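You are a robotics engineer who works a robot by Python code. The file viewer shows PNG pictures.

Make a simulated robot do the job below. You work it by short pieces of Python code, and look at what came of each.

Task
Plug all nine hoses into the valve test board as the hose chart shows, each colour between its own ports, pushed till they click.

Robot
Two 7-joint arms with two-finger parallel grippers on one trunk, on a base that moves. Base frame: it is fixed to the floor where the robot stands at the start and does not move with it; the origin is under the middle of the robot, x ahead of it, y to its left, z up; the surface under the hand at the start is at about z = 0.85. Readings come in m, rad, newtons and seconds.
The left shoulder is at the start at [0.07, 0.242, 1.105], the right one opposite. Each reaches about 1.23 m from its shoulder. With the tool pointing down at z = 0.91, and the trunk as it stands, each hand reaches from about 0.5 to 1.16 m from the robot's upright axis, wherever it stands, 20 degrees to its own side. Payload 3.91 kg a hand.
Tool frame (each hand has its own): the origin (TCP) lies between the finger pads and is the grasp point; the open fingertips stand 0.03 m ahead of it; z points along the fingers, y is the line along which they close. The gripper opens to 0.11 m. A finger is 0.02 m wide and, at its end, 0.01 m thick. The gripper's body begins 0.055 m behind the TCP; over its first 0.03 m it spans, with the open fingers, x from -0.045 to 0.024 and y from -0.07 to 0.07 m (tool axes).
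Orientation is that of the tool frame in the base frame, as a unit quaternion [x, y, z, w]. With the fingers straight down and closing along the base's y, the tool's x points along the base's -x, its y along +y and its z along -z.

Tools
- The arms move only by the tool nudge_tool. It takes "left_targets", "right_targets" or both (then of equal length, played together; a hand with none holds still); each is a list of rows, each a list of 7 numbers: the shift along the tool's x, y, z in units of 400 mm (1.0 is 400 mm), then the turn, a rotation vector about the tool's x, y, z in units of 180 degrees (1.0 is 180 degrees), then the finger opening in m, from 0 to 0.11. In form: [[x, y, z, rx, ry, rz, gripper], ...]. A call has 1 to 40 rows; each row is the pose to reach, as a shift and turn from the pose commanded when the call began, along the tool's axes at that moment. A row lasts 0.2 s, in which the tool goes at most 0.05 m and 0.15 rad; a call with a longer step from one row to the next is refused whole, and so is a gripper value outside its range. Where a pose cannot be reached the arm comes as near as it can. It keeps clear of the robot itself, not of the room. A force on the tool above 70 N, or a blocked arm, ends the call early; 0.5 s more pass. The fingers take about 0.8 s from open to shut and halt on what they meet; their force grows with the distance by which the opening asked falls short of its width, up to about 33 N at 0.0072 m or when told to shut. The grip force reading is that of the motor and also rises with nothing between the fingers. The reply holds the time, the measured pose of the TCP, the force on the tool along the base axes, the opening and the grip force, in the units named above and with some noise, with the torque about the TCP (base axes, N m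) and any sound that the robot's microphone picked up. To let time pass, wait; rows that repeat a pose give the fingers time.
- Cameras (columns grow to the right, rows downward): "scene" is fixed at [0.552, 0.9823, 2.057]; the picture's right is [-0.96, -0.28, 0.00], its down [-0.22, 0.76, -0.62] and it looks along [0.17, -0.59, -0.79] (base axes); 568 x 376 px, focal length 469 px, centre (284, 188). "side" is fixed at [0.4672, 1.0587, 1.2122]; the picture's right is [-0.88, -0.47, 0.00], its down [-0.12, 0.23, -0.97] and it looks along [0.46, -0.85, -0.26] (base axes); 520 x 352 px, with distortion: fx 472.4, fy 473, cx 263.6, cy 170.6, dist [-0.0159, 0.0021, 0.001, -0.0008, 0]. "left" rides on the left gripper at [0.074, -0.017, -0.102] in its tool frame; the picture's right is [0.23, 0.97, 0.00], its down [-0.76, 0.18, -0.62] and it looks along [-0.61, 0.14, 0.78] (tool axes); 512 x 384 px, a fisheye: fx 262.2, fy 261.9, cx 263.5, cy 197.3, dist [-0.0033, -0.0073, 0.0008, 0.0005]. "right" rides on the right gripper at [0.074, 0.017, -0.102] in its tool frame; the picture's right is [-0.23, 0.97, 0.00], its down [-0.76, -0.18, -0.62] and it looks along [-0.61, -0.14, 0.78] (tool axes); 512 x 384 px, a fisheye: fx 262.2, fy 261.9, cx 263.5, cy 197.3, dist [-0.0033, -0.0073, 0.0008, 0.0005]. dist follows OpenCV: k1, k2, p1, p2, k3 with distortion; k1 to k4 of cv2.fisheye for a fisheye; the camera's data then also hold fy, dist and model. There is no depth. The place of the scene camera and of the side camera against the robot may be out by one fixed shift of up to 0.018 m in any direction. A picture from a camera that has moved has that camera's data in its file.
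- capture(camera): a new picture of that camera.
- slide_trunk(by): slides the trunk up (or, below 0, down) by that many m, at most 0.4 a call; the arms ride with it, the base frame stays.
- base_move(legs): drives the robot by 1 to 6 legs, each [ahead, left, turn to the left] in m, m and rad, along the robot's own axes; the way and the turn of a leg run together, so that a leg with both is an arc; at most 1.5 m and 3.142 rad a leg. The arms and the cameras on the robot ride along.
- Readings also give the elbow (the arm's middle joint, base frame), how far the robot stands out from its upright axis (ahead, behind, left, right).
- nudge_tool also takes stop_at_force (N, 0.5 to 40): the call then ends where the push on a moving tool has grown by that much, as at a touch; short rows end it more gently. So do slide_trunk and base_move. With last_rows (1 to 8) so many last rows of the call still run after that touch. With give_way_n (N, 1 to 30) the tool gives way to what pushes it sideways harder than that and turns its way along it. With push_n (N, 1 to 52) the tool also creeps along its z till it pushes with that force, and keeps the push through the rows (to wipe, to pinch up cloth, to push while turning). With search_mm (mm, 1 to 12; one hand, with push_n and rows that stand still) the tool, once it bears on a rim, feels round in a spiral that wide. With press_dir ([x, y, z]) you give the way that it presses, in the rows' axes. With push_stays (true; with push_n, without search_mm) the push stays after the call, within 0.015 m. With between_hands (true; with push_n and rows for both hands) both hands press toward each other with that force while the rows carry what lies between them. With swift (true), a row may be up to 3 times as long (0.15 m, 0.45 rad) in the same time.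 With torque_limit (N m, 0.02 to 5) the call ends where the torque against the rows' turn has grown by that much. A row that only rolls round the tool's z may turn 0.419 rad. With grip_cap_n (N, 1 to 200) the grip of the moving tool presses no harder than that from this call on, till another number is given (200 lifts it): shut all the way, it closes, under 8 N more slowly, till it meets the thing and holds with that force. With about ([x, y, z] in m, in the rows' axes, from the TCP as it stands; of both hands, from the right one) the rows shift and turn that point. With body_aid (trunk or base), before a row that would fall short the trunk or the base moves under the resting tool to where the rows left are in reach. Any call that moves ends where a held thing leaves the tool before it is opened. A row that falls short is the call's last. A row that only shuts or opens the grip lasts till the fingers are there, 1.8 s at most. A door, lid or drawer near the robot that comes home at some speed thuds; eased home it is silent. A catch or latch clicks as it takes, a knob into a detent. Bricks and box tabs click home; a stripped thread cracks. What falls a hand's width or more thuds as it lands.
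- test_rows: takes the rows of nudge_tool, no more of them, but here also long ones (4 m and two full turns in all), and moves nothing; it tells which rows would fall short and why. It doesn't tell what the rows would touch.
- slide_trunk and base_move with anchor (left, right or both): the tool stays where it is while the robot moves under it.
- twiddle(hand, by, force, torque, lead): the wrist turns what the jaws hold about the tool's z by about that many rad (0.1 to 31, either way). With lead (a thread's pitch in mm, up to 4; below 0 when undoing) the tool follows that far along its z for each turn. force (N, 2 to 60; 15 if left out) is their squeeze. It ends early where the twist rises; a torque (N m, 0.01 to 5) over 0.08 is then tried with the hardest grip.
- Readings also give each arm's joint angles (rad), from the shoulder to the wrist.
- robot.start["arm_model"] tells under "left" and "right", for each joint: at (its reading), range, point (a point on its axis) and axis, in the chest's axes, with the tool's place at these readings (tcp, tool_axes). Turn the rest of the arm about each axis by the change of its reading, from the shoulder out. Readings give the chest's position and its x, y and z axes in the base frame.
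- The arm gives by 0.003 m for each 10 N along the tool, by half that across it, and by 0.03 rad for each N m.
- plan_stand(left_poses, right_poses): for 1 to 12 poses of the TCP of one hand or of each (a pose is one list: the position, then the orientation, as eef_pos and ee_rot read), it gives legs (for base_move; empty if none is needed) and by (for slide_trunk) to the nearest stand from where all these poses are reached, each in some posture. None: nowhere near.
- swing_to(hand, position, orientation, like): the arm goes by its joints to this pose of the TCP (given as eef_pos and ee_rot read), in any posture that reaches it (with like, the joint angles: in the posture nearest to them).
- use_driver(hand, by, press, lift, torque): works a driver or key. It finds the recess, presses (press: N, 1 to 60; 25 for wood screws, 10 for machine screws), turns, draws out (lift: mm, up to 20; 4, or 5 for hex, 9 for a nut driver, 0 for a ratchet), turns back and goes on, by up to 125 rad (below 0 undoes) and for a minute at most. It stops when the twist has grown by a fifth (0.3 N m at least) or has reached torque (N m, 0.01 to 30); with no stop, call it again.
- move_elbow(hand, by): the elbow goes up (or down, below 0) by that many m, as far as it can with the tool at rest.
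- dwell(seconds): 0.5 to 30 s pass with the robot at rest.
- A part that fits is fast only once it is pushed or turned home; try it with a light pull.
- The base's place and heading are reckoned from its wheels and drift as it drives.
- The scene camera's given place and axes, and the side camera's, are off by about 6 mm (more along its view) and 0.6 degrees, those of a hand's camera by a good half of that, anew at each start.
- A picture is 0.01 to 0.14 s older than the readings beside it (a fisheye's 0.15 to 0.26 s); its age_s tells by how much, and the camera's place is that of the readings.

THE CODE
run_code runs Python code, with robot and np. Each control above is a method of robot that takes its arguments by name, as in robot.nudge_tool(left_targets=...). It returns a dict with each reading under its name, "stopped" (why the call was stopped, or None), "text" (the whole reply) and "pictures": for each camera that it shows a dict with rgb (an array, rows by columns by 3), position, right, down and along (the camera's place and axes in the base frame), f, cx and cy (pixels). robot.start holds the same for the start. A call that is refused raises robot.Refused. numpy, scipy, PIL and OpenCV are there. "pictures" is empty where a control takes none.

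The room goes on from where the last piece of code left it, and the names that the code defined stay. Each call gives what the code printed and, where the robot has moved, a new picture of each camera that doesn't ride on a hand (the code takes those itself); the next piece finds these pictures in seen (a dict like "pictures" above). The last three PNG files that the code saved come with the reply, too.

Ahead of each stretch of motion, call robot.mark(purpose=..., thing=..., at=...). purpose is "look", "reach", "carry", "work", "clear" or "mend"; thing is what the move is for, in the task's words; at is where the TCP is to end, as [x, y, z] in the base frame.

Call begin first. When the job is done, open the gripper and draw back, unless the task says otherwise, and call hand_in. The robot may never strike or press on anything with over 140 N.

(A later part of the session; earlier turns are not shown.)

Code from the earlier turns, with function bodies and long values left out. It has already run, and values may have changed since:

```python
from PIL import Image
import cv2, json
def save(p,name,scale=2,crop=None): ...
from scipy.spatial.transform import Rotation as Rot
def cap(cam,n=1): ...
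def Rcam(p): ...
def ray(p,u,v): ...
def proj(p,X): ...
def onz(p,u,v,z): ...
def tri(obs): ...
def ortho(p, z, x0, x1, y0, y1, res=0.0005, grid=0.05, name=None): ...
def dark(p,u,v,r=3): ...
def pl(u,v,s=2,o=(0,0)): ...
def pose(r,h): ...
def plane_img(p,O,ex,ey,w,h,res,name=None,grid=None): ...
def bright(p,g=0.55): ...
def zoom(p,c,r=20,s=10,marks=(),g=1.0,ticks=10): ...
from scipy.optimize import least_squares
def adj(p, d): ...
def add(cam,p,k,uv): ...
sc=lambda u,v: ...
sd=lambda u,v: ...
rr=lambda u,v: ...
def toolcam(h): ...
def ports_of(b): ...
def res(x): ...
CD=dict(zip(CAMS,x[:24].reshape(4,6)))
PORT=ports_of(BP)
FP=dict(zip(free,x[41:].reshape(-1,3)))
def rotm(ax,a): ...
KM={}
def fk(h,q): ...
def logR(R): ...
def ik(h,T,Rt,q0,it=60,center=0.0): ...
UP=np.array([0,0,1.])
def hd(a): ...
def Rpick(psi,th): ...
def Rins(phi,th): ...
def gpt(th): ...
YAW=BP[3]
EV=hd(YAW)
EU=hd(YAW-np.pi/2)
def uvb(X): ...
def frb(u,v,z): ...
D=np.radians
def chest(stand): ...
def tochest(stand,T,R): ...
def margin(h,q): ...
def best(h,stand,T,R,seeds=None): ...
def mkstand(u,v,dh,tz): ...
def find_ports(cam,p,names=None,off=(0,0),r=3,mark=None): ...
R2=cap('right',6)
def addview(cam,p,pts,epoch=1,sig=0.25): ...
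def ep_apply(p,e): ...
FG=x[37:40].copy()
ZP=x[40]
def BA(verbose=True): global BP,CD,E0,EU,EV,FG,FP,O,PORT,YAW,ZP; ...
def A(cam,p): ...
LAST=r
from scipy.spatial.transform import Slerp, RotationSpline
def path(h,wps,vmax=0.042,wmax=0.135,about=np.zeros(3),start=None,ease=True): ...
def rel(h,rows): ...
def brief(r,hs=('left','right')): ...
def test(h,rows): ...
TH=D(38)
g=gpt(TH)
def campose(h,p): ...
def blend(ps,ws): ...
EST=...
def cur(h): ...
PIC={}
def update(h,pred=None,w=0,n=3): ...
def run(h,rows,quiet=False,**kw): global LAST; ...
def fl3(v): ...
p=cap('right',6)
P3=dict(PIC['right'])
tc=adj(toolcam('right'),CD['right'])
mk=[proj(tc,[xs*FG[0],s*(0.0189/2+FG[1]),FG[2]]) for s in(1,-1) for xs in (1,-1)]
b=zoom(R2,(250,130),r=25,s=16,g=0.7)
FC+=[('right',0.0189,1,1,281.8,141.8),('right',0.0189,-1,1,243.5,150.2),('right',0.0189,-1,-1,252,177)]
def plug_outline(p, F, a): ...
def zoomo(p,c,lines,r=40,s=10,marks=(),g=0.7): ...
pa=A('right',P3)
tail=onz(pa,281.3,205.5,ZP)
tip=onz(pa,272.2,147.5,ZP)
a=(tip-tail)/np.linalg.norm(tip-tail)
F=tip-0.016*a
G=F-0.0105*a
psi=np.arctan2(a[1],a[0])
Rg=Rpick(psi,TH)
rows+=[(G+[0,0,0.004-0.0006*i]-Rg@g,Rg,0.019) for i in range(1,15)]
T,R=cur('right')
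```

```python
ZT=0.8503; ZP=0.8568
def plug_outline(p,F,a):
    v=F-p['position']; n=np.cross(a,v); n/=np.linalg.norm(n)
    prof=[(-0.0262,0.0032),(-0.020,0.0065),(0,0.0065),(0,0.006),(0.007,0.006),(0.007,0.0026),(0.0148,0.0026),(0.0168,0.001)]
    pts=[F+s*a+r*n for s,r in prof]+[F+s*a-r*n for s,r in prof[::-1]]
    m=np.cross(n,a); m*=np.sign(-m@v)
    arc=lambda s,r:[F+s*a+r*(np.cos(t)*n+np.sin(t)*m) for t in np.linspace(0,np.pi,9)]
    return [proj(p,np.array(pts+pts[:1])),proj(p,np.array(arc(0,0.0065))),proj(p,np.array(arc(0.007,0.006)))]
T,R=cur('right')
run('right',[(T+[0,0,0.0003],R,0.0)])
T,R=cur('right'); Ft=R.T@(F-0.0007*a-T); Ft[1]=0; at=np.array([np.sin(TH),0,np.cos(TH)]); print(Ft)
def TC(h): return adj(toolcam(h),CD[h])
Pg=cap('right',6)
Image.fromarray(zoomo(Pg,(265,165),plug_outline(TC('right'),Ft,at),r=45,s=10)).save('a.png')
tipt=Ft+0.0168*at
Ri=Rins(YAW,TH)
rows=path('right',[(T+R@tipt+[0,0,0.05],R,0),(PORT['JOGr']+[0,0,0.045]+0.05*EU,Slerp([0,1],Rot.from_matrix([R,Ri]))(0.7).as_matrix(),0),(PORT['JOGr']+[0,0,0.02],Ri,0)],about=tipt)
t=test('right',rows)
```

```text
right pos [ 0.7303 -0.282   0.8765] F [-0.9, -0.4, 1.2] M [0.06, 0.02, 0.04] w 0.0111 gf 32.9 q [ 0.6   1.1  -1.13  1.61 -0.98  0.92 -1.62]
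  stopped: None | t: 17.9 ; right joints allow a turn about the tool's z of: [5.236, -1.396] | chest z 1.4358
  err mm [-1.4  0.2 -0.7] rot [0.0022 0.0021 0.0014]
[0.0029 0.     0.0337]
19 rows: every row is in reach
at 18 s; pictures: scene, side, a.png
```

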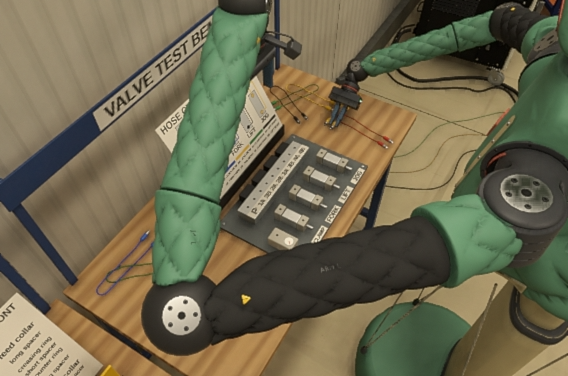

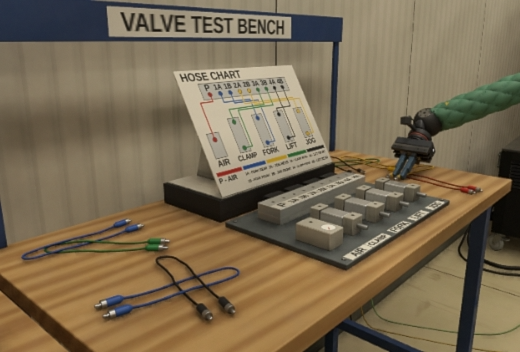

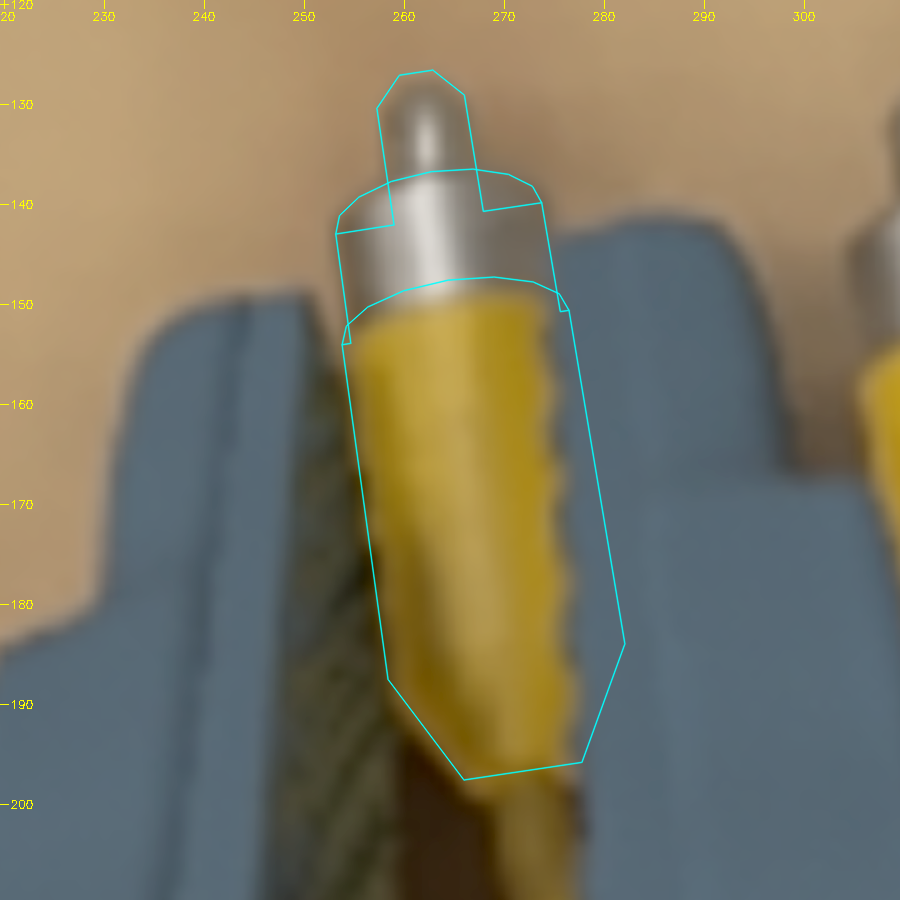

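```python
Ft=Ft-0.0009*at; tipt=Ft+0.0168*at
def keypts(h):
    s=-1 if h=='left' else 1
    return np.array([[x,y,z] for x in(-0.045,0.024) for y in(-0.07,0.07) for z in(-0.055,-0.085)]+[[0.074+dx,0.017*s+dy,-0.102+dz] for dx,dz in((0.03,-0.005),(0.005,0.015),(0.01,-0.04)) for dy in(-0.02,0.02)]+[[x,y,0.03] for x in(-.01,.01) for y in (-.017,.017)])
def clear(h,rows):
    K=keypts(h); out=[]
    for T,R,_ in rows:
        P=T+K@R.T; U=np.array([uvb(p) for p in P])
        W=uvb(T-0.19*R[:,2])
        floor=np.where((np.abs(U[:,0])<0.22)&(U[:,1]>-0.2)&(U[:,1]<0.07),0.90,0.85)
        ch=lambda u,r=0: (((0.086+(u[...,2]-0.905)*0.563)-u[...,1])*0.871-r)+np.clip(np.abs(u[...,0])-0.215-r,0,None)*5+np.clip(u[...,2]-1.17-r,0,None)*5
        out.append(((U[:14,2]-floor[:14]).min(),(U[14:,2]-floor[14:]).min(),min(ch(U).min(),ch(W,0.06))))
    out=np.array(out); print('clear body/fingers/chart',out.min(0),out.argmin(0),len(rows))
clear('right',rows)
robot.mark(purpose='carry',thing='yellow hose to JOG rear port',at=fl3(PORT['JOGr']-Ri@tipt))
run('right',rows)
P4=dict(PIC['right']); P4['rgb']=cap('right',6)['rgb']; save(P4,'r.png')
pa=A('right',P4)
Image.fromarray(zoomo(P4,(262,135),plug_outline(TC('right'),Ft,at),r=60,s=8,marks=[proj(pa,PORT['JOGr'])])).save('a.png')
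```

```text
clear body/fingers/chart [0.044  0.0194 0.1664] [ 0  0 18] 19
right pos [ 0.721  -0.0771  0.9635] F [-0.6, 0.2, 0.5] M [0.04, 0.01, 0.0] w 0.0111 gf 33.0 q [ 1.35  0.83 -2.1   2.25 -2.88  1.26 -1.29]
  stopped: None | t: 23.2 ; right joints allow a turn about the tool's z of: [4.363, -2.094] | chest z 1.4375
  err mm [ 2.  -0.4 -0.7] rot [-0.0002 -0.0034 -0.0028]
at 23 s; pictures: scene, side, r.png, a.png
```

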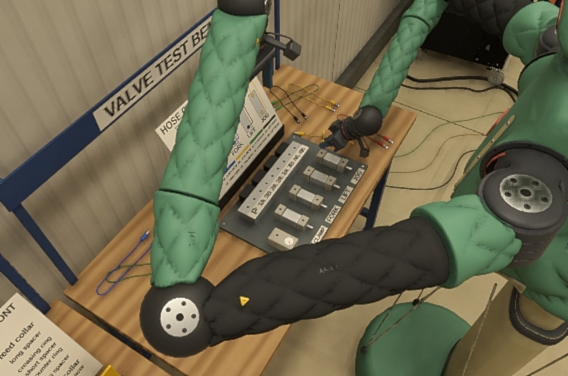

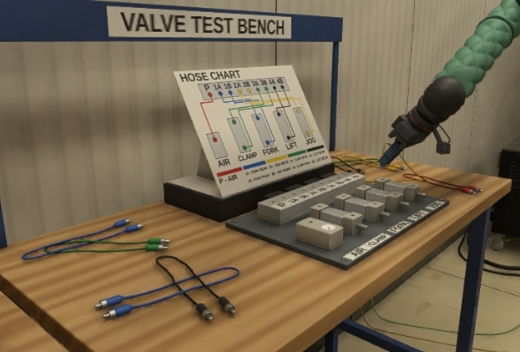

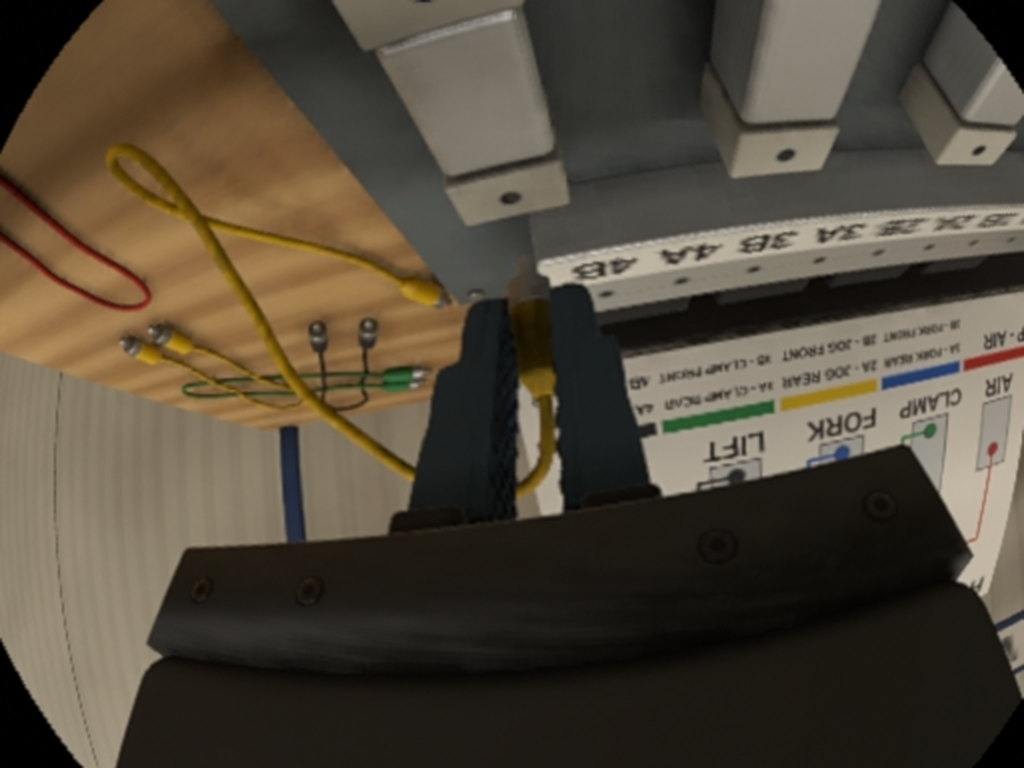

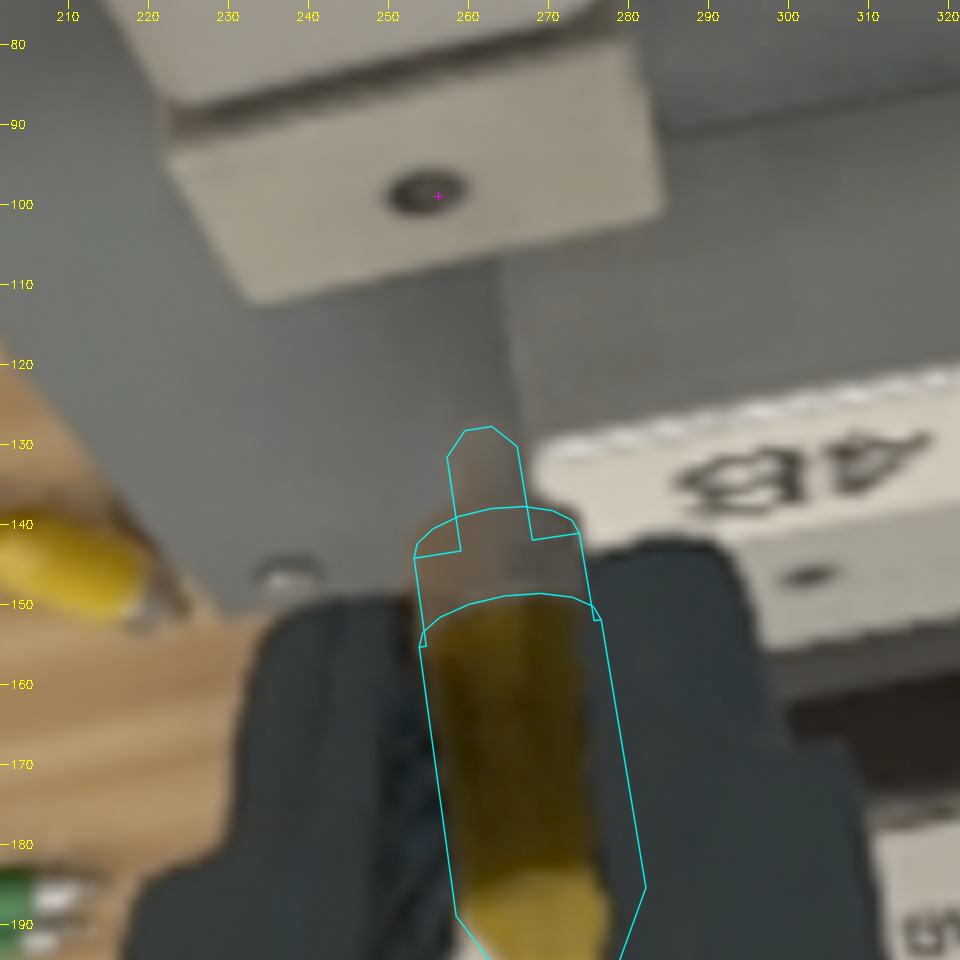

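```python
def hole(p,pa,X,rad=0.0028,search=3.0):
    """fit the dark ellipse of a port near its predicted place; returns uv, score, contrast"""
    c=proj(pa,X); J=np.array([(proj(pa,X+1e-3*e)-c)/1e-3 for e in (EU,EV)]).T
    Sg=(J@J.T)*rad**2/4+np.eye(2)*0.55; Si=np.linalg.inv(Sg)
    ru=int(np.ceil(2.6*np.sqrt(Sg[0,0]))); rv=int(np.ceil(2.6*np.sqrt(Sg[1,1])))
    gimg=p['rgb'].astype(np.float32).mean(2)
    if not(ru+search+1<c[0]<510-ru-search and rv+search+1<c[1]<382-rv-search): return None
    yy,xx=np.mgrid[-rv:rv+1,-ru:ru+1]; m=Si[0,0]*xx*xx+2*Si[0,1]*xx*yy+Si[1,1]*yy*yy; w=m<8.5
    t=1/(1+np.exp((np.sqrt(m)-1.55)*3.2)); t=t[w]-t[w].mean(); t/=np.linalg.norm(t)
    def sc_(q):
        v=cv2.getRectSubPix(gimg,(2*ru+1,2*rv+1),(float(q[0]),float(q[1])))[w]; mu=v.mean(); v=v-mu; d=-(v@t); return d/(np.linalg.norm(v)+1e-6),d/mu/np.sqrt(w.sum())
    bq=max((c+[du,dv] for du in np.arange(-search,search+.1,0.75) for dv in np.arange(-search,search+.1,0.75)),key=lambda q:np.prod(np.clip(sc_(q),0,None)**np.array([2,0.5])))
    for stp in (0.3,0.1):
        bq=max((bq+[du*stp,dv*stp] for du in range(-2,3) for dv in range(-2,3)),key=lambda q:sc_(q)[0])
    return (bq,)+sc_(bq)
USED=set()
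def see_ports(h,p,minsc=0.85,verbose=True,search=3.0):
    pa=A(h,p); out={}; s=''
    for k in PORT:
        if k in USED: continue
        o=hole(p,pa,PORT[k],search=search)
        if o is None: continue
        ok=o[1]>minsc and o[2]>0.035
        if ok: out[k]=tuple(o[0]); s+=f'{k}{np.round(o[0]-proj(pa,PORT[k]),1)}{o[1]:.2f} '
    if verbose: print(s)
    return out
def pnp(h,pts,sig=0.2,sp=0.0008,sr=0.002):
    T0,R0_=cur(h); tc=TC(h); ks=list(pts); X=np.array([PORT[k] if k in PORT else FP[k] for k in ks]); U=np.array([pts[k] for k in ks])
    def mk(x): return T0+x[:3],Rot.from_rotvec(x[3:]).as_matrix()@R0_
    def res(x):
        T,R=mk(x); return np.r_[((proj(tc,(X-T)@R)-U)/sig).ravel(),x[:3]/sp,x[3:]/sr]
    s=least_squares(res,np.zeros(6),x_scale=1e-3,loss='soft_l1'); e=res(s.x)[:-6]*sig
    print('pnp n',len(ks),'d mm',np.round(s.x[:3]*1e3,1),'rot',s.x[3:],'rms %.2f max %.2f'%(np.sqrt((e**2).mean()),np.abs(e).max()))
    return mk(s.x)
pts=see_ports('right',P4); addview('right',P4,pts); FC+=[('right',0.0111,-1,1,250.8,148.8)]
EXTRA=[]
BA(); T,R=pnp('right',pts); print('tip',T+R@tipt-PORT['JOGr'])
D1=cap('side',8); Da=A('side',D1)
Image.fromarray(zoomo(D1,(385,165),plug_outline(Da,T+R@Ft,R@at),r=30,s=14,marks=[proj(Da,PORT['JOGr'])])).save('a.png')
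```

```text
1B[ 0.1 -0.7]0.94 2A[-0.2 -0.4]0.96 2B[-0.1 -0.7]0.96 3A[-0.4 -0.5]0.97 3B[-0.5 -0.4]0.97 4A[-0.9 -0.3]0.96 4B[-0.9 -0.4]0.97 FORKr[-0.1 -0.5]0.96 LIFTr[-0.6 -0.7]0.94 JOGr[-1.8 -0.3]0.92 
cost 49.33009900729291
[[ 0.0009 -0.002   0.0018  0.0012  0.0025  0.0002]
 [-0.0009 -0.0024  0.0053 -0.0019 -0.0015 -0.0045]
 [-0.0011 -0.0108  0.0017  0.0002 -0.0072 -0.0072]
 [-0.0034 -0.0143  0.0017 -0.0003  0.0029  0.0018]]
BP [ 0.8651  0.0615  0.898  -0.2432  0.0359  0.0898 -0.0102 -0.0897 -0.1694 -0.1847 -0.1296  0.0003  0.0002] FG [0.0094 0.0012 0.0294] ZP 0.8571057098428717 E0 [-0.0036 -0.0006  0.0025]
left 23 rms 0.25 max 0.72 [ 0.0005  0.0001 -0.0004 -0.0002  0.0003  0.0004]
right 25 rms 0.22 max 1.08 [-0.0003  0.0002  0.0002 -0.001  -0.0004  0.0004]
scene 35 rms 0.23 max 1.13 [-0. -0. -0. -0.  0.  0.]
side 16 rms 0.57 max 3.13 [-0. -0. -0. -0.  0.  0.]
left 15 rms 0.05 max 0.10 [-0.0006  0.      0.0004 -0.0004 -0.0002 -0.0006]
right 12 rms 0.05 max 0.15 [-0.0002 -0.0003 -0.0005  0.0025  0.0006 -0.0003]
left 17 rms 0.04 max 0.11 [ 0.0001 -0.0001 -0.      0.0006  0.0002  0.0003]
right 12 rms 0.04 max 0.08 [ 0.     -0.0002  0.0001  0.0001 -0.0002 -0.001 ]
right 5 rms 0.22 max 0.45 [-0.      0.     -0.0003  0.0001 -0.0003  0.0001]
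right 10 rms 0.11 max 0.22 [ 0.0007 -0.0002  0.0003 -0.0005  0.0001  0.0005]
pnp n 10 d mm [ 0.5  0.6 -0.1] rot [ 0.0001 -0.001  -0.0003] rms 0.10 max 0.20
tip [0.0022 0.0005 0.0206]
at 23 s; pictures: a.png
```

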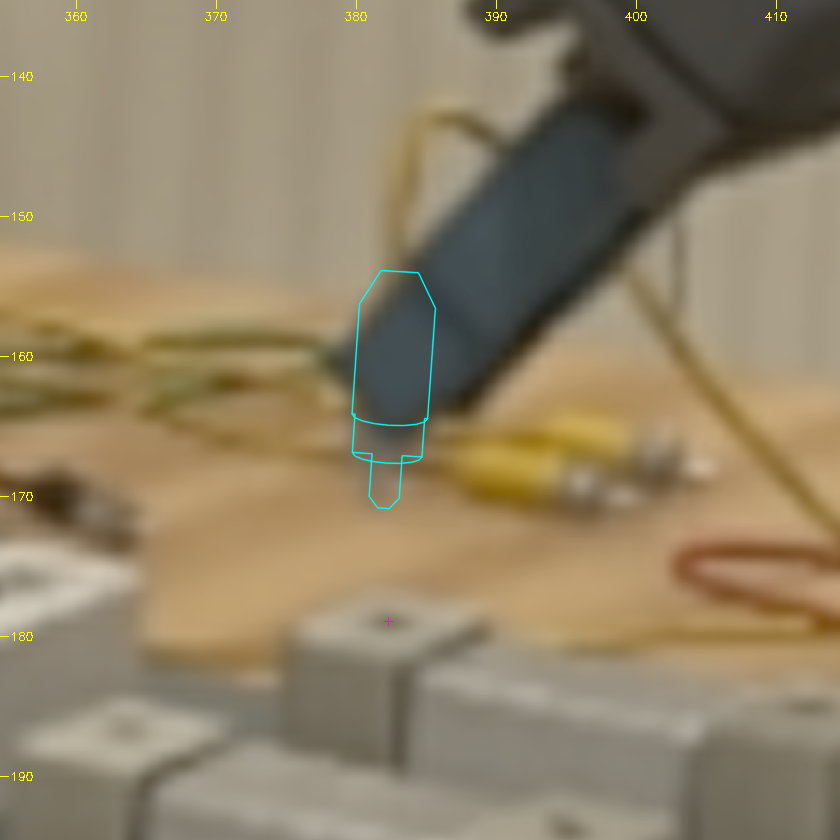

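```python
EST['right']=(T,R); Ri=Rins(YAW,TH); X=PORT['JOGr']
rows=path('right',[(X+[0,0,0.008],Ri,0),(X+[0,0,0.002],Ri,0)],about=tipt,vmax=0.008)
rows+=[(X+[0,0,0.002-0.001*i]-Ri@tipt,Ri,0) for i in range(1,15)]
robot.mark(purpose='work',thing='yellow hose into JOG rear port',at=fl3(X-[0,0,0.009]-Ri@tipt))
run('right',rows,stop_at_force=8)
pts=see_ports('right',PIC['right']); pts.pop('JOGr',None); T,R=pnp('right',pts); print('tip',T+R@tipt-X)
tc=TC('right')
Image.fromarray(zoomo(PIC['right'],(262,150),plug_outline(tc,Ft,at),r=55,s=8,marks=[proj(tc,(X-T)@R)])).save('a.png')
```

```text
right pos [ 0.7171 -0.0768  0.9548] F [0.5, 0.2, -0.6] M [0.02, 0.02, 0.02] w 0.0111 gf 32.8 q [ 1.6   0.67 -2.43  2.24 -2.88  1.19 -1.01]
  stopped: None | t: 24.6 ; right hand out of reach, approached as far as the arm can: row 3 (row 3: joint 5 at its end (1 is at the shoulder); short by 0.006 m and 0.0 rad) ; right joints allow a turn about the tool's z of: [4.363, -2.094] | chest z 1.4403
  err mm [-1.  -0.3 23.3] rot [-0.0012  0.0028 -0.0061]
1B[-1.2 -0.4]0.94 2A[-1.3 -0.2]0.96 2B[-1.3 -0.3]0.97 3A[-1.5 -0.2]0.97 3B[-1.5 -0.1]0.97 4A[-1.3 -0.1]0.97 4B[-1.5  0. ]0.96 FORKr[-1.2  0.3]0.97 LIFTr[-1.4  0.4]0.95 JOGr[-2.1  0.8]0.92 
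pnp n 9 d mm [-0.1  0.9 -0.2] rot [ 0.0006 -0.0048  0.0025] rms 0.09 max 0.17
tip [-0.001   0.0006  0.0111]
at 25 s; pictures: scene, side, a.png
```

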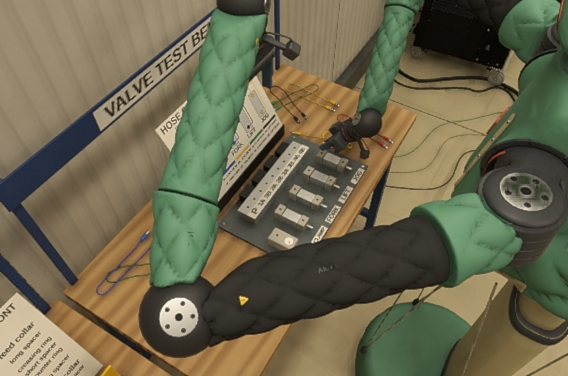

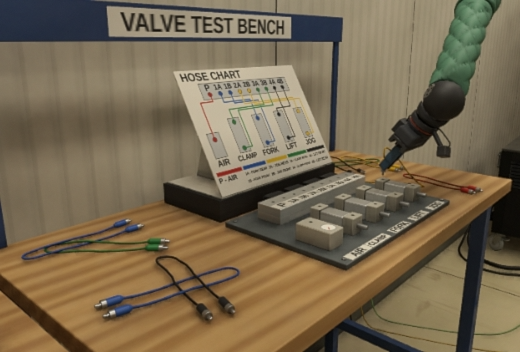

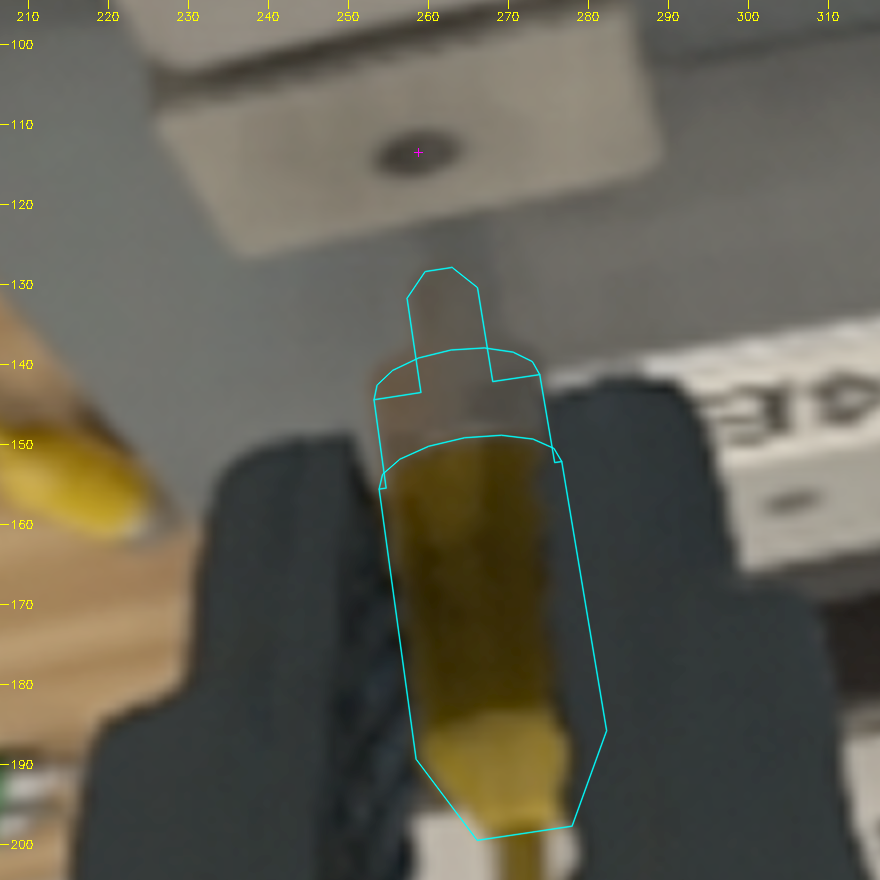

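```python
def chestnow():
    return np.array(LAST['chest position']),np.array(LAST['chest axes']).T
def toc(h,T,R):
    bx,by,hh=LAST['robot x, y, heading']; c=np.array(LAST['chest position']); Rz=rotm(UP,hh); Rc=Rz@rotm([0,1,0],0.017); c=c+Rz@[0.009,0,0]
    return Rc.T@(T-c),Rc.T@R
def sim(h,rows,q=None,show=True):
    q=np.array(LAST[h+'_joint angles'] if q is None else q,float); Q=[];E=[]
    for T,R,_ in rows:
        q,e=ik(h,*toc(h,T,R),q,it=12); Q.append(q);E.append(e)
    Q=np.array(Q); M=np.array([margin(h,q) for q in Q])
    if show: print('sim end',np.round(Q[-1],2),'min margin %.2f j%d row %d'%(M.min(),M.min(0).argmin()+1,M.min(1).argmin()),'maxerr %.4f'%max(E))
    return Q,M,E
q=LAST['right_joint angles']; p_,R_,_,_=fk('right',q); Tc,Rc=toc('right',*cur('right')); print(p_-Tc,logR(R_@Rc.T))
# replay the carry with least-motion IK
Tg=np.array([0.7303,-0.282,0.8765])
rws=path('right',[(Tg+Rg@tipt+[0,0,0.05],Rg,0),(X+[0,0,0.045]+0.05*EU,Slerp([0,1],Rot.from_matrix([Rg,Ri]))(0.7).as_matrix(),0),(X+[0,0,0.02],Ri,0)],about=tipt,start=(Tg,Rg,0))
_=sim('right',rws,[0.6,1.1,-1.13,1.61,-0.98,0.92,-1.62])
for l in (20,35,50,70,90):
    R2_=Rins(YAW+D(l),TH); rows=path('right',[(X+[0,0,0.008],R2_,0),(X+[0,0,-0.012],R2_,0)],about=tipt); print(l); _=sim('right',rows); test('right',rows)
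```

```text
[-0.0003  0.0016  0.0017] [ 0.0019 -0.0064  0.0006]
sim end [ 1.6   0.68 -2.42  2.24 -2.86  1.18 -1.04] min margin 0.00 j5 row 17 maxerr 0.0016
20
sim end [ 0.46  0.94 -1.1   2.19 -2.86  1.06 -2.22] min margin 0.00 j5 row 0 maxerr 0.0093
5 rows: right hand would fall short: row 2, 3, 4 (row 2: joint 5 at its end (1 is at the shoulder); short by 0.003 m and 0.14 rad; another posture of the arm reaches the last pose; with body_aid the robot looks for a place from which the rows are in reach)
35
sim end [ 0.69  1.03 -1.36  2.17 -2.71  0.83 -2.38] min margin 0.00 j5 row 0 maxerr 0.0088
7 rows: right hand would fall short: row 1, 2, 3, 4, 5, 6, 7 (row 1: joint 5 at its end (1 is at the shoulder); short by 0.001 m and 0.07 rad; another posture of the arm reaches the last pose; with body_aid the robot looks for a place from which the rows are in reach)
50
sim end [ 0.87  1.06 -1.53  2.12 -2.47  0.65 -2.69] min margin 0.00 j5 row 0 maxerr 0.0086
9 rows: right hand would fall short: row 1, 2, 3, 4 (row 1: joint 5 at its end (1 is at the shoulder); short by 0.001 m and 0.07 rad; another posture of the arm reaches the last pose; with body_aid the robot looks for a place from which the rows are in reach)
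70
sim end [ 1.53  0.93 -2.31  2.04 -2.15  0.25 -2.97] min margin 0.00 j5 row 0 maxerr 0.0080
11 rows: right hand would fall short: row 1, 2, 3 (row 1: joint 5 at its end (1 is at the shoulder); short by 0.001 m and 0.07 rad; another posture of the arm reaches the last pose; with body_aid the robot looks for a place from which the rows are in reach)
90
sim end [ 1.69  0.76 -2.57  2.01 -2.26  0.05 -3.  ] min margin 0.00 j3 row 0 maxerr 0.0454
14 rows: right hand would fall short: row 1, 2, 3, 4, 11, 12, 13, 14 (row 1: joint 5 at its end (1 is at the shoulder); short by 0.001 m and 0.07 rad; another posture of the arm reaches the last pose; with body_aid the robot looks for a place from which the rows are in reach)
at 25 s; pictures: scene, side
```

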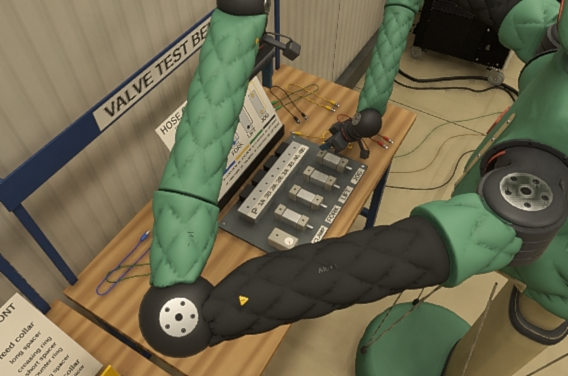

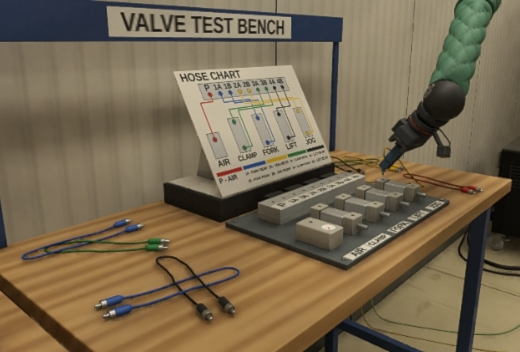

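```python
def swivel(h,T,R,q0,n=60,step=0.08):
    Tc,Rc=toc(h,T,R); m=KM[h]; save_=m['rng'].copy(); m['rng']=np.array([[-9,9]]*7,float); out=[]
    try:
        qs,e=ik(h,Tc,Rc,q0,it=40)
        for sg in (-1,1):
            q=qs.copy(); prev=None; o=[]
            for i in range(n):
                p,R_,pts,axs=fk(h,q); J=np.vstack([np.cross(axs,p-pts).T,axs.T]); nv=np.linalg.svd(J)[2][-1]
                if prev is None: nv*=sg*np.sign(nv[0])
                elif nv@prev<0: nv=-nv
                prev=nv; q,e=ik(h,Tc,Rc,q+step*nv,it=4); o.append((q.copy(),fk(h,q)[2][3]))
            out=o[::-1]+[(qs,fk(h,qs)[2][3])] if sg==-1 else out+o
    finally: m['rng']=save_
    return out
for l in (0,-20,35):
    Ri=Rins(YAW+D(l),TH); print(l)
    for q,el in swivel('right',X-[0,0,0.01]-Ri@tipt,Ri,LAST['right_joint angles'],n=40,step=0.1)[::4]: print(np.round(q,2),np.round(el,2),'%.2f'%margin('right',q).min())
```

```text
0
[-0.19 -0.07 -0.1   2.2  -3.27  1.34 -3.1 ] [-0.   -0.2  -0.54] -0.41
[-0.15  0.17 -0.26  2.2  -3.21  1.37 -2.83] [ 0.02 -0.33 -0.53] -0.35
[-0.06  0.4  -0.42  2.2  -3.15  1.38 -2.57] [ 0.07 -0.44 -0.5 ] -0.29
[ 0.06  0.6  -0.62  2.2  -3.1   1.38 -2.32] [ 0.12 -0.53 -0.45] -0.23
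[ 0.24  0.75 -0.85  2.2  -3.05  1.36 -2.1 ] [ 0.19 -0.59 -0.4 ] -0.19
[ 0.45  0.85 -1.11  2.2  -3.01  1.34 -1.9 ] [ 0.24 -0.63 -0.33] -0.15
[ 0.68  0.9  -1.38  2.2  -2.98  1.32 -1.73] [ 0.3  -0.64 -0.28] -0.12
[ 0.92  0.9  -1.66  2.2  -2.95  1.29 -1.57] [ 0.35 -0.64 -0.22] -0.09
[ 1.15  0.87 -1.93  2.2  -2.93  1.26 -1.4 ] [ 0.4  -0.63 -0.16] -0.07
[ 1.37  0.79 -2.19  2.2  -2.92  1.22 -1.22] [ 0.45 -0.61 -0.1 ] -0.06
[ 1.56  0.66 -2.43  2.2  -2.91  1.17 -1.  ] [ 0.5  -0.56 -0.03] -0.05
[ 1.71  0.48 -2.64  2.2  -2.91  1.12 -0.76] [ 0.55 -0.48  0.04] -0.08
[ 1.8   0.28 -2.82  2.2  -2.93  1.07 -0.49] [ 0.58 -0.38  0.09] -0.25
[ 1.86  0.05 -2.96  2.2  -2.97  1.02 -0.2 ] [ 0.59 -0.26  0.13] -0.40
[ 1.89 -0.18 -3.1   2.2  -3.02  0.98  0.09] [ 0.58 -0.15  0.14] -0.54
[ 1.88 -0.4  -3.24  2.2  -3.09  0.96  0.38] [ 0.55 -0.03  0.12] -0.67
[ 1.84 -0.62 -3.39  2.2  -3.15  0.96  0.67] [0.5  0.06 0.09] -0.83
[ 1.74 -0.82 -3.58  2.2  -3.21  0.97  0.94] [0.44 0.14 0.04] -1.01
[ 1.59 -0.97 -3.81  2.2  -3.26  0.98  1.18] [ 0.38  0.19 -0.02] -1.24
[ 1.39 -1.08 -4.07  2.2  -3.3   1.01  1.36] [ 0.34  0.22 -0.07] -1.51
[ 1.15 -1.13 -4.35  2.2  -3.32  1.03  1.51] [ 0.29  0.23 -0.11] -1.79
-20
[-0.19 -0.24 -0.1   2.17 -3.6   1.33 -2.87] [ 0.   -0.11 -0.52] -0.74
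[-0.15  0.   -0.25  2.17 -3.52  1.44 -2.63] [ 0.02 -0.23 -0.54] -0.66
[-0.07  0.23 -0.4   2.17 -3.43  1.53 -2.38] [ 0.06 -0.35 -0.53] -0.57
[ 0.04  0.43 -0.58  2.17 -3.32  1.59 -2.14] [ 0.12 -0.45 -0.5 ] -0.46
[ 0.2   0.6  -0.79  2.17 -3.21  1.62 -1.91] [ 0.18 -0.53 -0.45] -0.35
[ 0.39  0.72 -1.03  2.17 -3.11  1.62 -1.71] [ 0.24 -0.57 -0.39] -0.25
[ 0.61  0.79 -1.28  2.17 -3.02  1.61 -1.52] [ 0.3  -0.6  -0.33] -0.16
[ 0.83  0.81 -1.55  2.17 -2.94  1.58 -1.35] [ 0.36 -0.61 -0.26] -0.08
[ 1.07  0.79 -1.81  2.17 -2.87  1.54 -1.18] [ 0.41 -0.6  -0.2 ] -0.00
[ 1.29  0.73 -2.07  2.17 -2.79  1.48 -1.01] [ 0.46 -0.58 -0.13] 0.07
[ 1.49  0.62 -2.32  2.17 -2.73  1.4  -0.81] [ 0.51 -0.53 -0.06] 0.14
[ 1.65  0.45 -2.53  2.17 -2.67  1.3  -0.6 ] [ 0.56 -0.46  0.01] 0.03
[ 1.77  0.25 -2.72  2.17 -2.63  1.19 -0.37] [ 0.58 -0.36  0.08] -0.16
[ 1.85  0.03 -2.88  2.17 -2.63  1.06 -0.12] [ 0.59 -0.25  0.12] -0.31
[ 1.9  -0.2  -3.02  2.17 -2.66  0.94  0.14] [ 0.57 -0.13  0.14] -0.46
[ 1.91 -0.42 -3.16  2.17 -2.73  0.83  0.42] [ 0.54 -0.02  0.13] -0.59
[ 1.89 -0.63 -3.29  2.17 -2.83  0.75  0.71] [0.49 0.07 0.11] -0.73
[ 1.84 -0.81 -3.44  2.17 -2.96  0.71  0.99] [0.44 0.14 0.07] -0.88
[ 1.74 -0.96 -3.62  2.17 -3.09  0.68  1.27] [0.38 0.19 0.02] -1.05
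[ 1.58 -1.08 -3.84  2.17 -3.21  0.69  1.51] [ 0.34  0.22 -0.02] -1.27
[ 1.38 -1.16 -4.09  2.17 -3.31  0.7   1.71] [ 0.3   0.24 -0.06] -1.53
35
[-0.11  0.37 -0.21  2.17 -2.65  1.3  -3.34] [ 0.05 -0.43 -0.51] -0.34
[-0.03  0.59 -0.4   2.17 -2.62  1.17 -3.11] [ 0.08 -0.53 -0.46] -0.11
[ 0.1   0.77 -0.61  2.17 -2.61  1.06 -2.89] [ 0.13 -0.61 -0.39] 0.11
[ 0.28  0.91 -0.86  2.17 -2.63  0.96 -2.69] [ 0.19 -0.65 -0.33] 0.23
[ 0.49  0.99 -1.12  2.17 -2.67  0.89 -2.52] [ 0.23 -0.68 -0.28] 0.19
[ 0.72  1.03 -1.39  2.17 -2.71  0.83 -2.36] [ 0.27 -0.69 -0.22] 0.15
[ 0.95  1.03 -1.66  2.17 -2.77  0.78 -2.19] [ 0.31 -0.69 -0.18] 0.09
[ 1.18  1.01 -1.93  2.17 -2.84  0.74 -2.02] [ 0.35 -0.68 -0.13] 0.02
[ 1.38  0.95 -2.18  2.17 -2.93  0.7  -1.81] [ 0.39 -0.66 -0.08] -0.07
[ 1.55  0.85 -2.4   2.17 -3.05  0.68 -1.57] [ 0.43 -0.63 -0.03] -0.19
[ 1.69  0.73 -2.59  2.17 -3.18  0.67 -1.31] [ 0.48 -0.59  0.02] -0.32
[ 1.78  0.58 -2.76  2.17 -3.32  0.69 -1.02] [ 0.52 -0.53  0.07] -0.46
[ 1.85  0.4  -2.9   2.17 -3.46  0.74 -0.73] [ 0.55 -0.45  0.11] -0.59
[ 1.88  0.2  -3.04  2.17 -3.56  0.82 -0.44] [ 0.58 -0.35  0.13] -0.70
[ 1.89 -0.02 -3.17  2.17 -3.64  0.93 -0.17] [ 0.58 -0.23  0.14] -0.77
[ 1.87 -0.25 -3.32  2.17 -3.67  1.05  0.09] [ 0.57 -0.12  0.12] -0.81
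[ 1.8  -0.47 -3.49  2.17 -3.66  1.18  0.34] [ 0.54 -0.01  0.08] -0.92
[ 1.69 -0.67 -3.69  2.17 -3.63  1.29  0.56] [0.49 0.08 0.02] -1.13
[ 1.52 -0.83 -3.93  2.17 -3.58  1.39  0.76] [ 0.44  0.14 -0.04] -1.36
[ 1.31 -0.93 -4.19  2.17 -3.52  1.46  0.92] [ 0.39  0.17 -0.1 ] -1.63
[ 1.08 -0.98 -4.47  2.17 -3.47  1.51  1.07] [ 0.35  0.19 -0.16] -1.91
at 25 s; pictures: none, as the robot has not moved
```

```python
Ri=Rins(YAW+D(-28),TH); EST['right']=(T,R)
rows=path('right',[(X+[0,0,0.005],Ri,0)],about=tipt)
full=rows+[(X+[0,0,0.005-0.002*i]-Ri@tipt,Ri,0) for i in range(1,10)]
_=sim('right',full); t=test('right',full)
if 'every row' in t:
    robot.mark(purpose='mend',thing='yellow hose into JOG rear port',at=fl3(X-Ri@tipt))
    run('right',rows)
    pts=see_ports('right',PIC['right']); T,R=pnp('right',pts); print('tip',T+R@tipt-X)
    Image.fromarray(zoomo(PIC['right'],(262,150),plug_outline(tc,Ft,at),r=55,s=8,marks=[proj(tc,(X-T)@R)])).save('a.png')
```

```text
sim end [ 1.46  0.6  -2.28  2.14 -2.65  1.48 -0.73] min margin 0.01 j5 row 0 maxerr 0.0001
14 rows: every row is in reach
right pos [ 0.7225 -0.0707  0.9488] F [-0.2, 0.0, 0.0] M [0.03, 0.02, 0.0] w 0.0111 gf 33.1 q [ 1.44  0.64 -2.21  2.17 -2.65  1.52 -0.79]
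  stopped: None | t: 27.1 ; right joints allow a turn about the tool's z of: [4.189, -2.443] | chest z 1.4388
  err mm [-0.  -2.4  0.5] rot [-0.0013  0.0032  0.004 ]
3A[-0.6  2. ]0.97 3B[-0.9  1.9]0.97 4A[-0.6  1.7]0.97 4B[-0.9  1.7]0.96 LIFTr[-0.9  2.8]0.89 JOGr[-0.8  2.2]0.94 
pnp n 6 d mm [-0.1  1.1 -0.9] rot [-0.0007  0.0006  0.0009] rms 0.06 max 0.14
tip [-0.0002 -0.0005  0.0044]
at 27 s; pictures: scene, side, a.png
```

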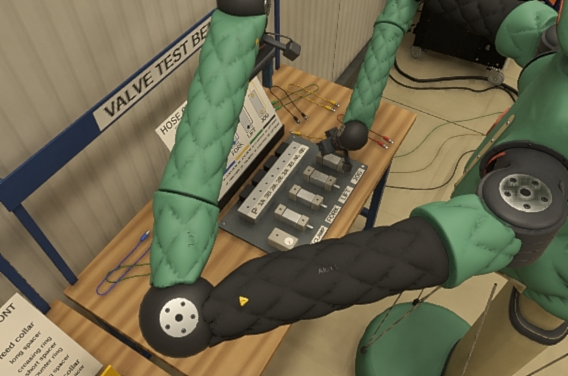

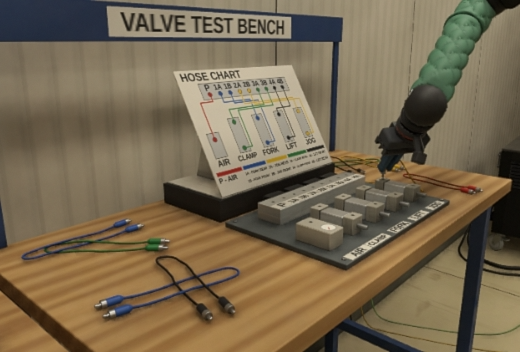

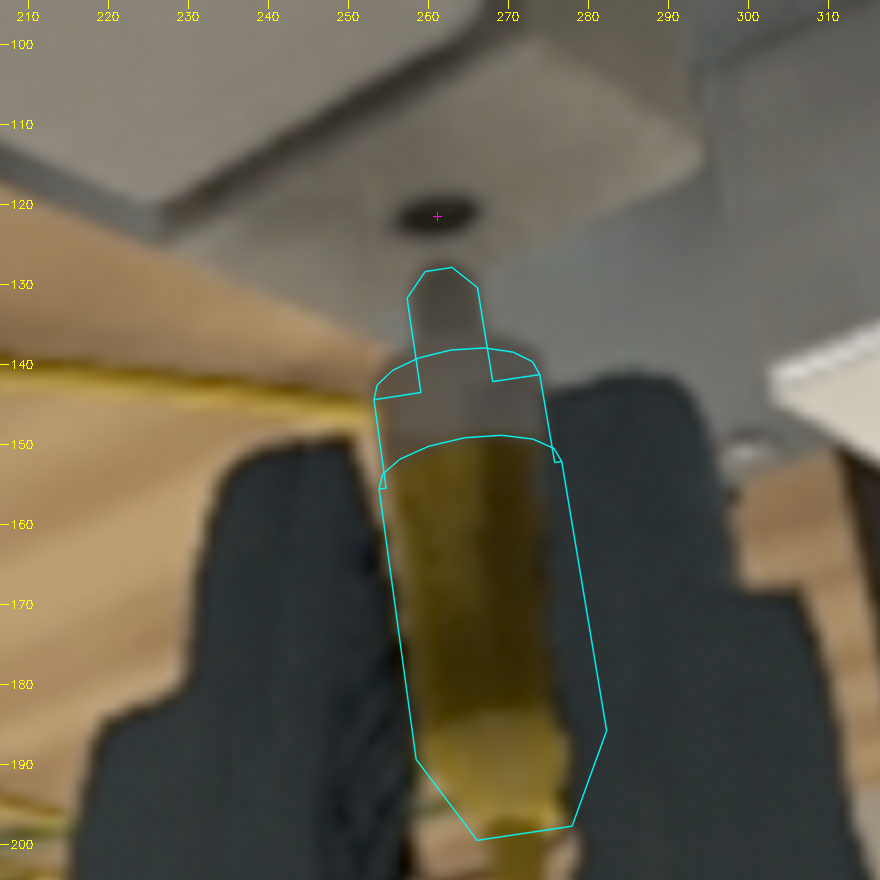

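```python
EST['right']=(T,R)
rows=[(X+[0,0,0.003-0.001*i]-Ri@tipt,Ri,0) for i in range(0,17)]
robot.mark(purpose='work',thing='yellow hose into JOG rear port',at=fl3(X-[0,0,0.009]-Ri@tipt))
run('right',rows,stop_at_force=8)
def look(h,k,Ft,at,r=55,s=8,name='a.png'):
    pts=see_ports(h,PIC[h]); pts.pop(k,None); T,R=pnp(h,pts); X=PORT[k]; print('tip mm',np.round((T+R@(Ft+0.0168*at)-X)*1e3,1)); tc=TC(h)
    Image.fromarray(zoomo(PIC[h],(262,150),plug_outline(tc,Ft,at),r=r,s=s,marks=[proj(tc,(X-T)@R)])).save(name); return T,R
T,R=look('right','JOGr',Ft,at)
```

```text
right pos [ 0.7222 -0.0666  0.9392] F [2.2, 0.2, 1.0] M [0.0, -0.07, 0.01] w 0.0114 gf 32.7 q [ 1.42  0.64 -2.21  2.16 -2.66  1.52 -0.78]
  stopped: stopped in row 12 (right hand): the force on the tool changed by as much as was asked; the commanded pose now lies on the row's line, as far along as the tool got | t: 30.0 ; right joints allow a turn about the tool's z of: [4.189, -2.443] ; stopped in row 12 (right hand): the force on the tool changed by as much as was asked; the commanded pose now lies on the row's line, as far along as the tool got | chest z 1.4387
  err mm [-0.8  1.6  9.9] rot [ 0.001  -0.0027 -0.0028]
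3A[1.6 0. ]0.95 3B[ 1.5 -0.1]0.96 4A[ 1.5 -0.2]0.94 4B[ 1.2 -0.1]0.96 LIFTr[ 2.6 -0.5]0.88 JOGr[ 1.9 -0.7]0.92 
pnp n 5 d mm [ 0.1 -1.3 -0.4] rot [-0.0008  0.0001  0.0005] rms 0.05 max 0.11
tip mm [-0.6  0.3 -3.5]
at 30 s; pictures: scene, side, a.png
```

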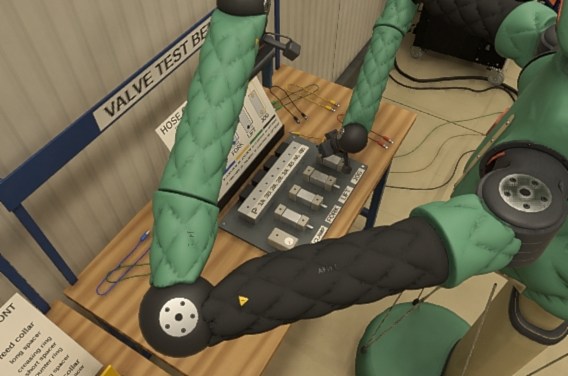

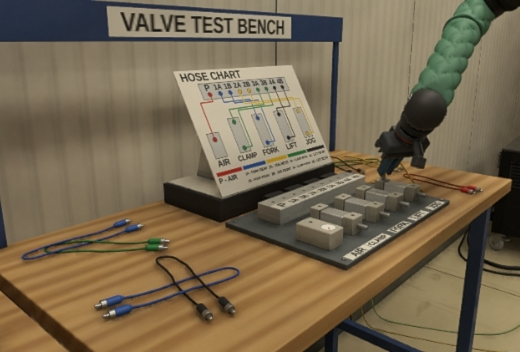

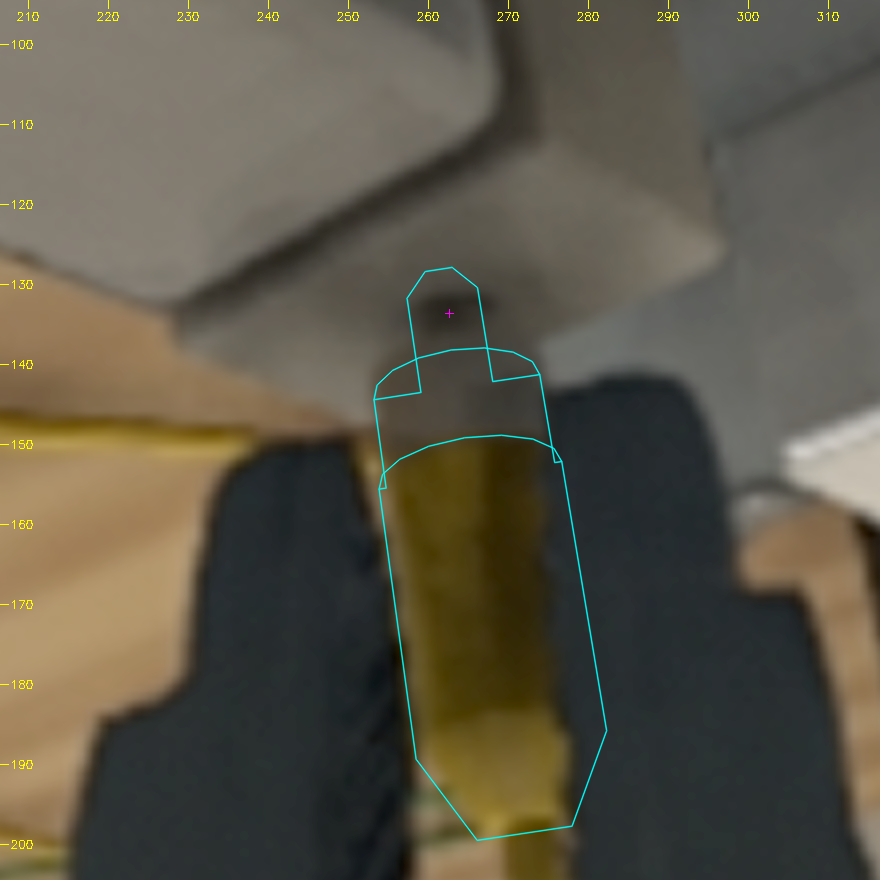

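```python
EST['right']=(T,R)
rows=[(X+[0,0,-0.0045-0.001*i]-Ri@tipt,Ri,0) for i in range(0,13)]
run('right',rows,stop_at_force=26)
T,R=look('right','JOGr',Ft,at)
```

```text
right pos [ 0.7216 -0.0685  0.9341] F [-0.3, 2.7, 18.4] M [-0.09, -0.2, 0.05] w 0.0114 gf 32.8 q [ 1.41  0.63 -2.21  2.15 -2.67  1.51 -0.78]
  stopped: None | t: 32.8 ; right joints allow a turn about the tool's z of: [4.189, -2.443] ; heard: snap | chest z 1.4394
  err mm [-1.4 -0.2  7.6] rot [-0.0028 -0.0072  0.0006]
3A[-0.7  0.2]0.94 3B[-0.9  0.3]0.95 4A[-0.9  0.3]0.94 4B[-0.9  0.4]0.94 LIFTr[-1.7  0. ]0.88 
pnp n 5 d mm [0.5 0.7 0.1] rot [ 0.0008  0.0018 -0.0004] rms 0.06 max 0.10
tip mm [-0.6  0.4 -8.7]
at 33 s; pictures: scene, side, a.png
```

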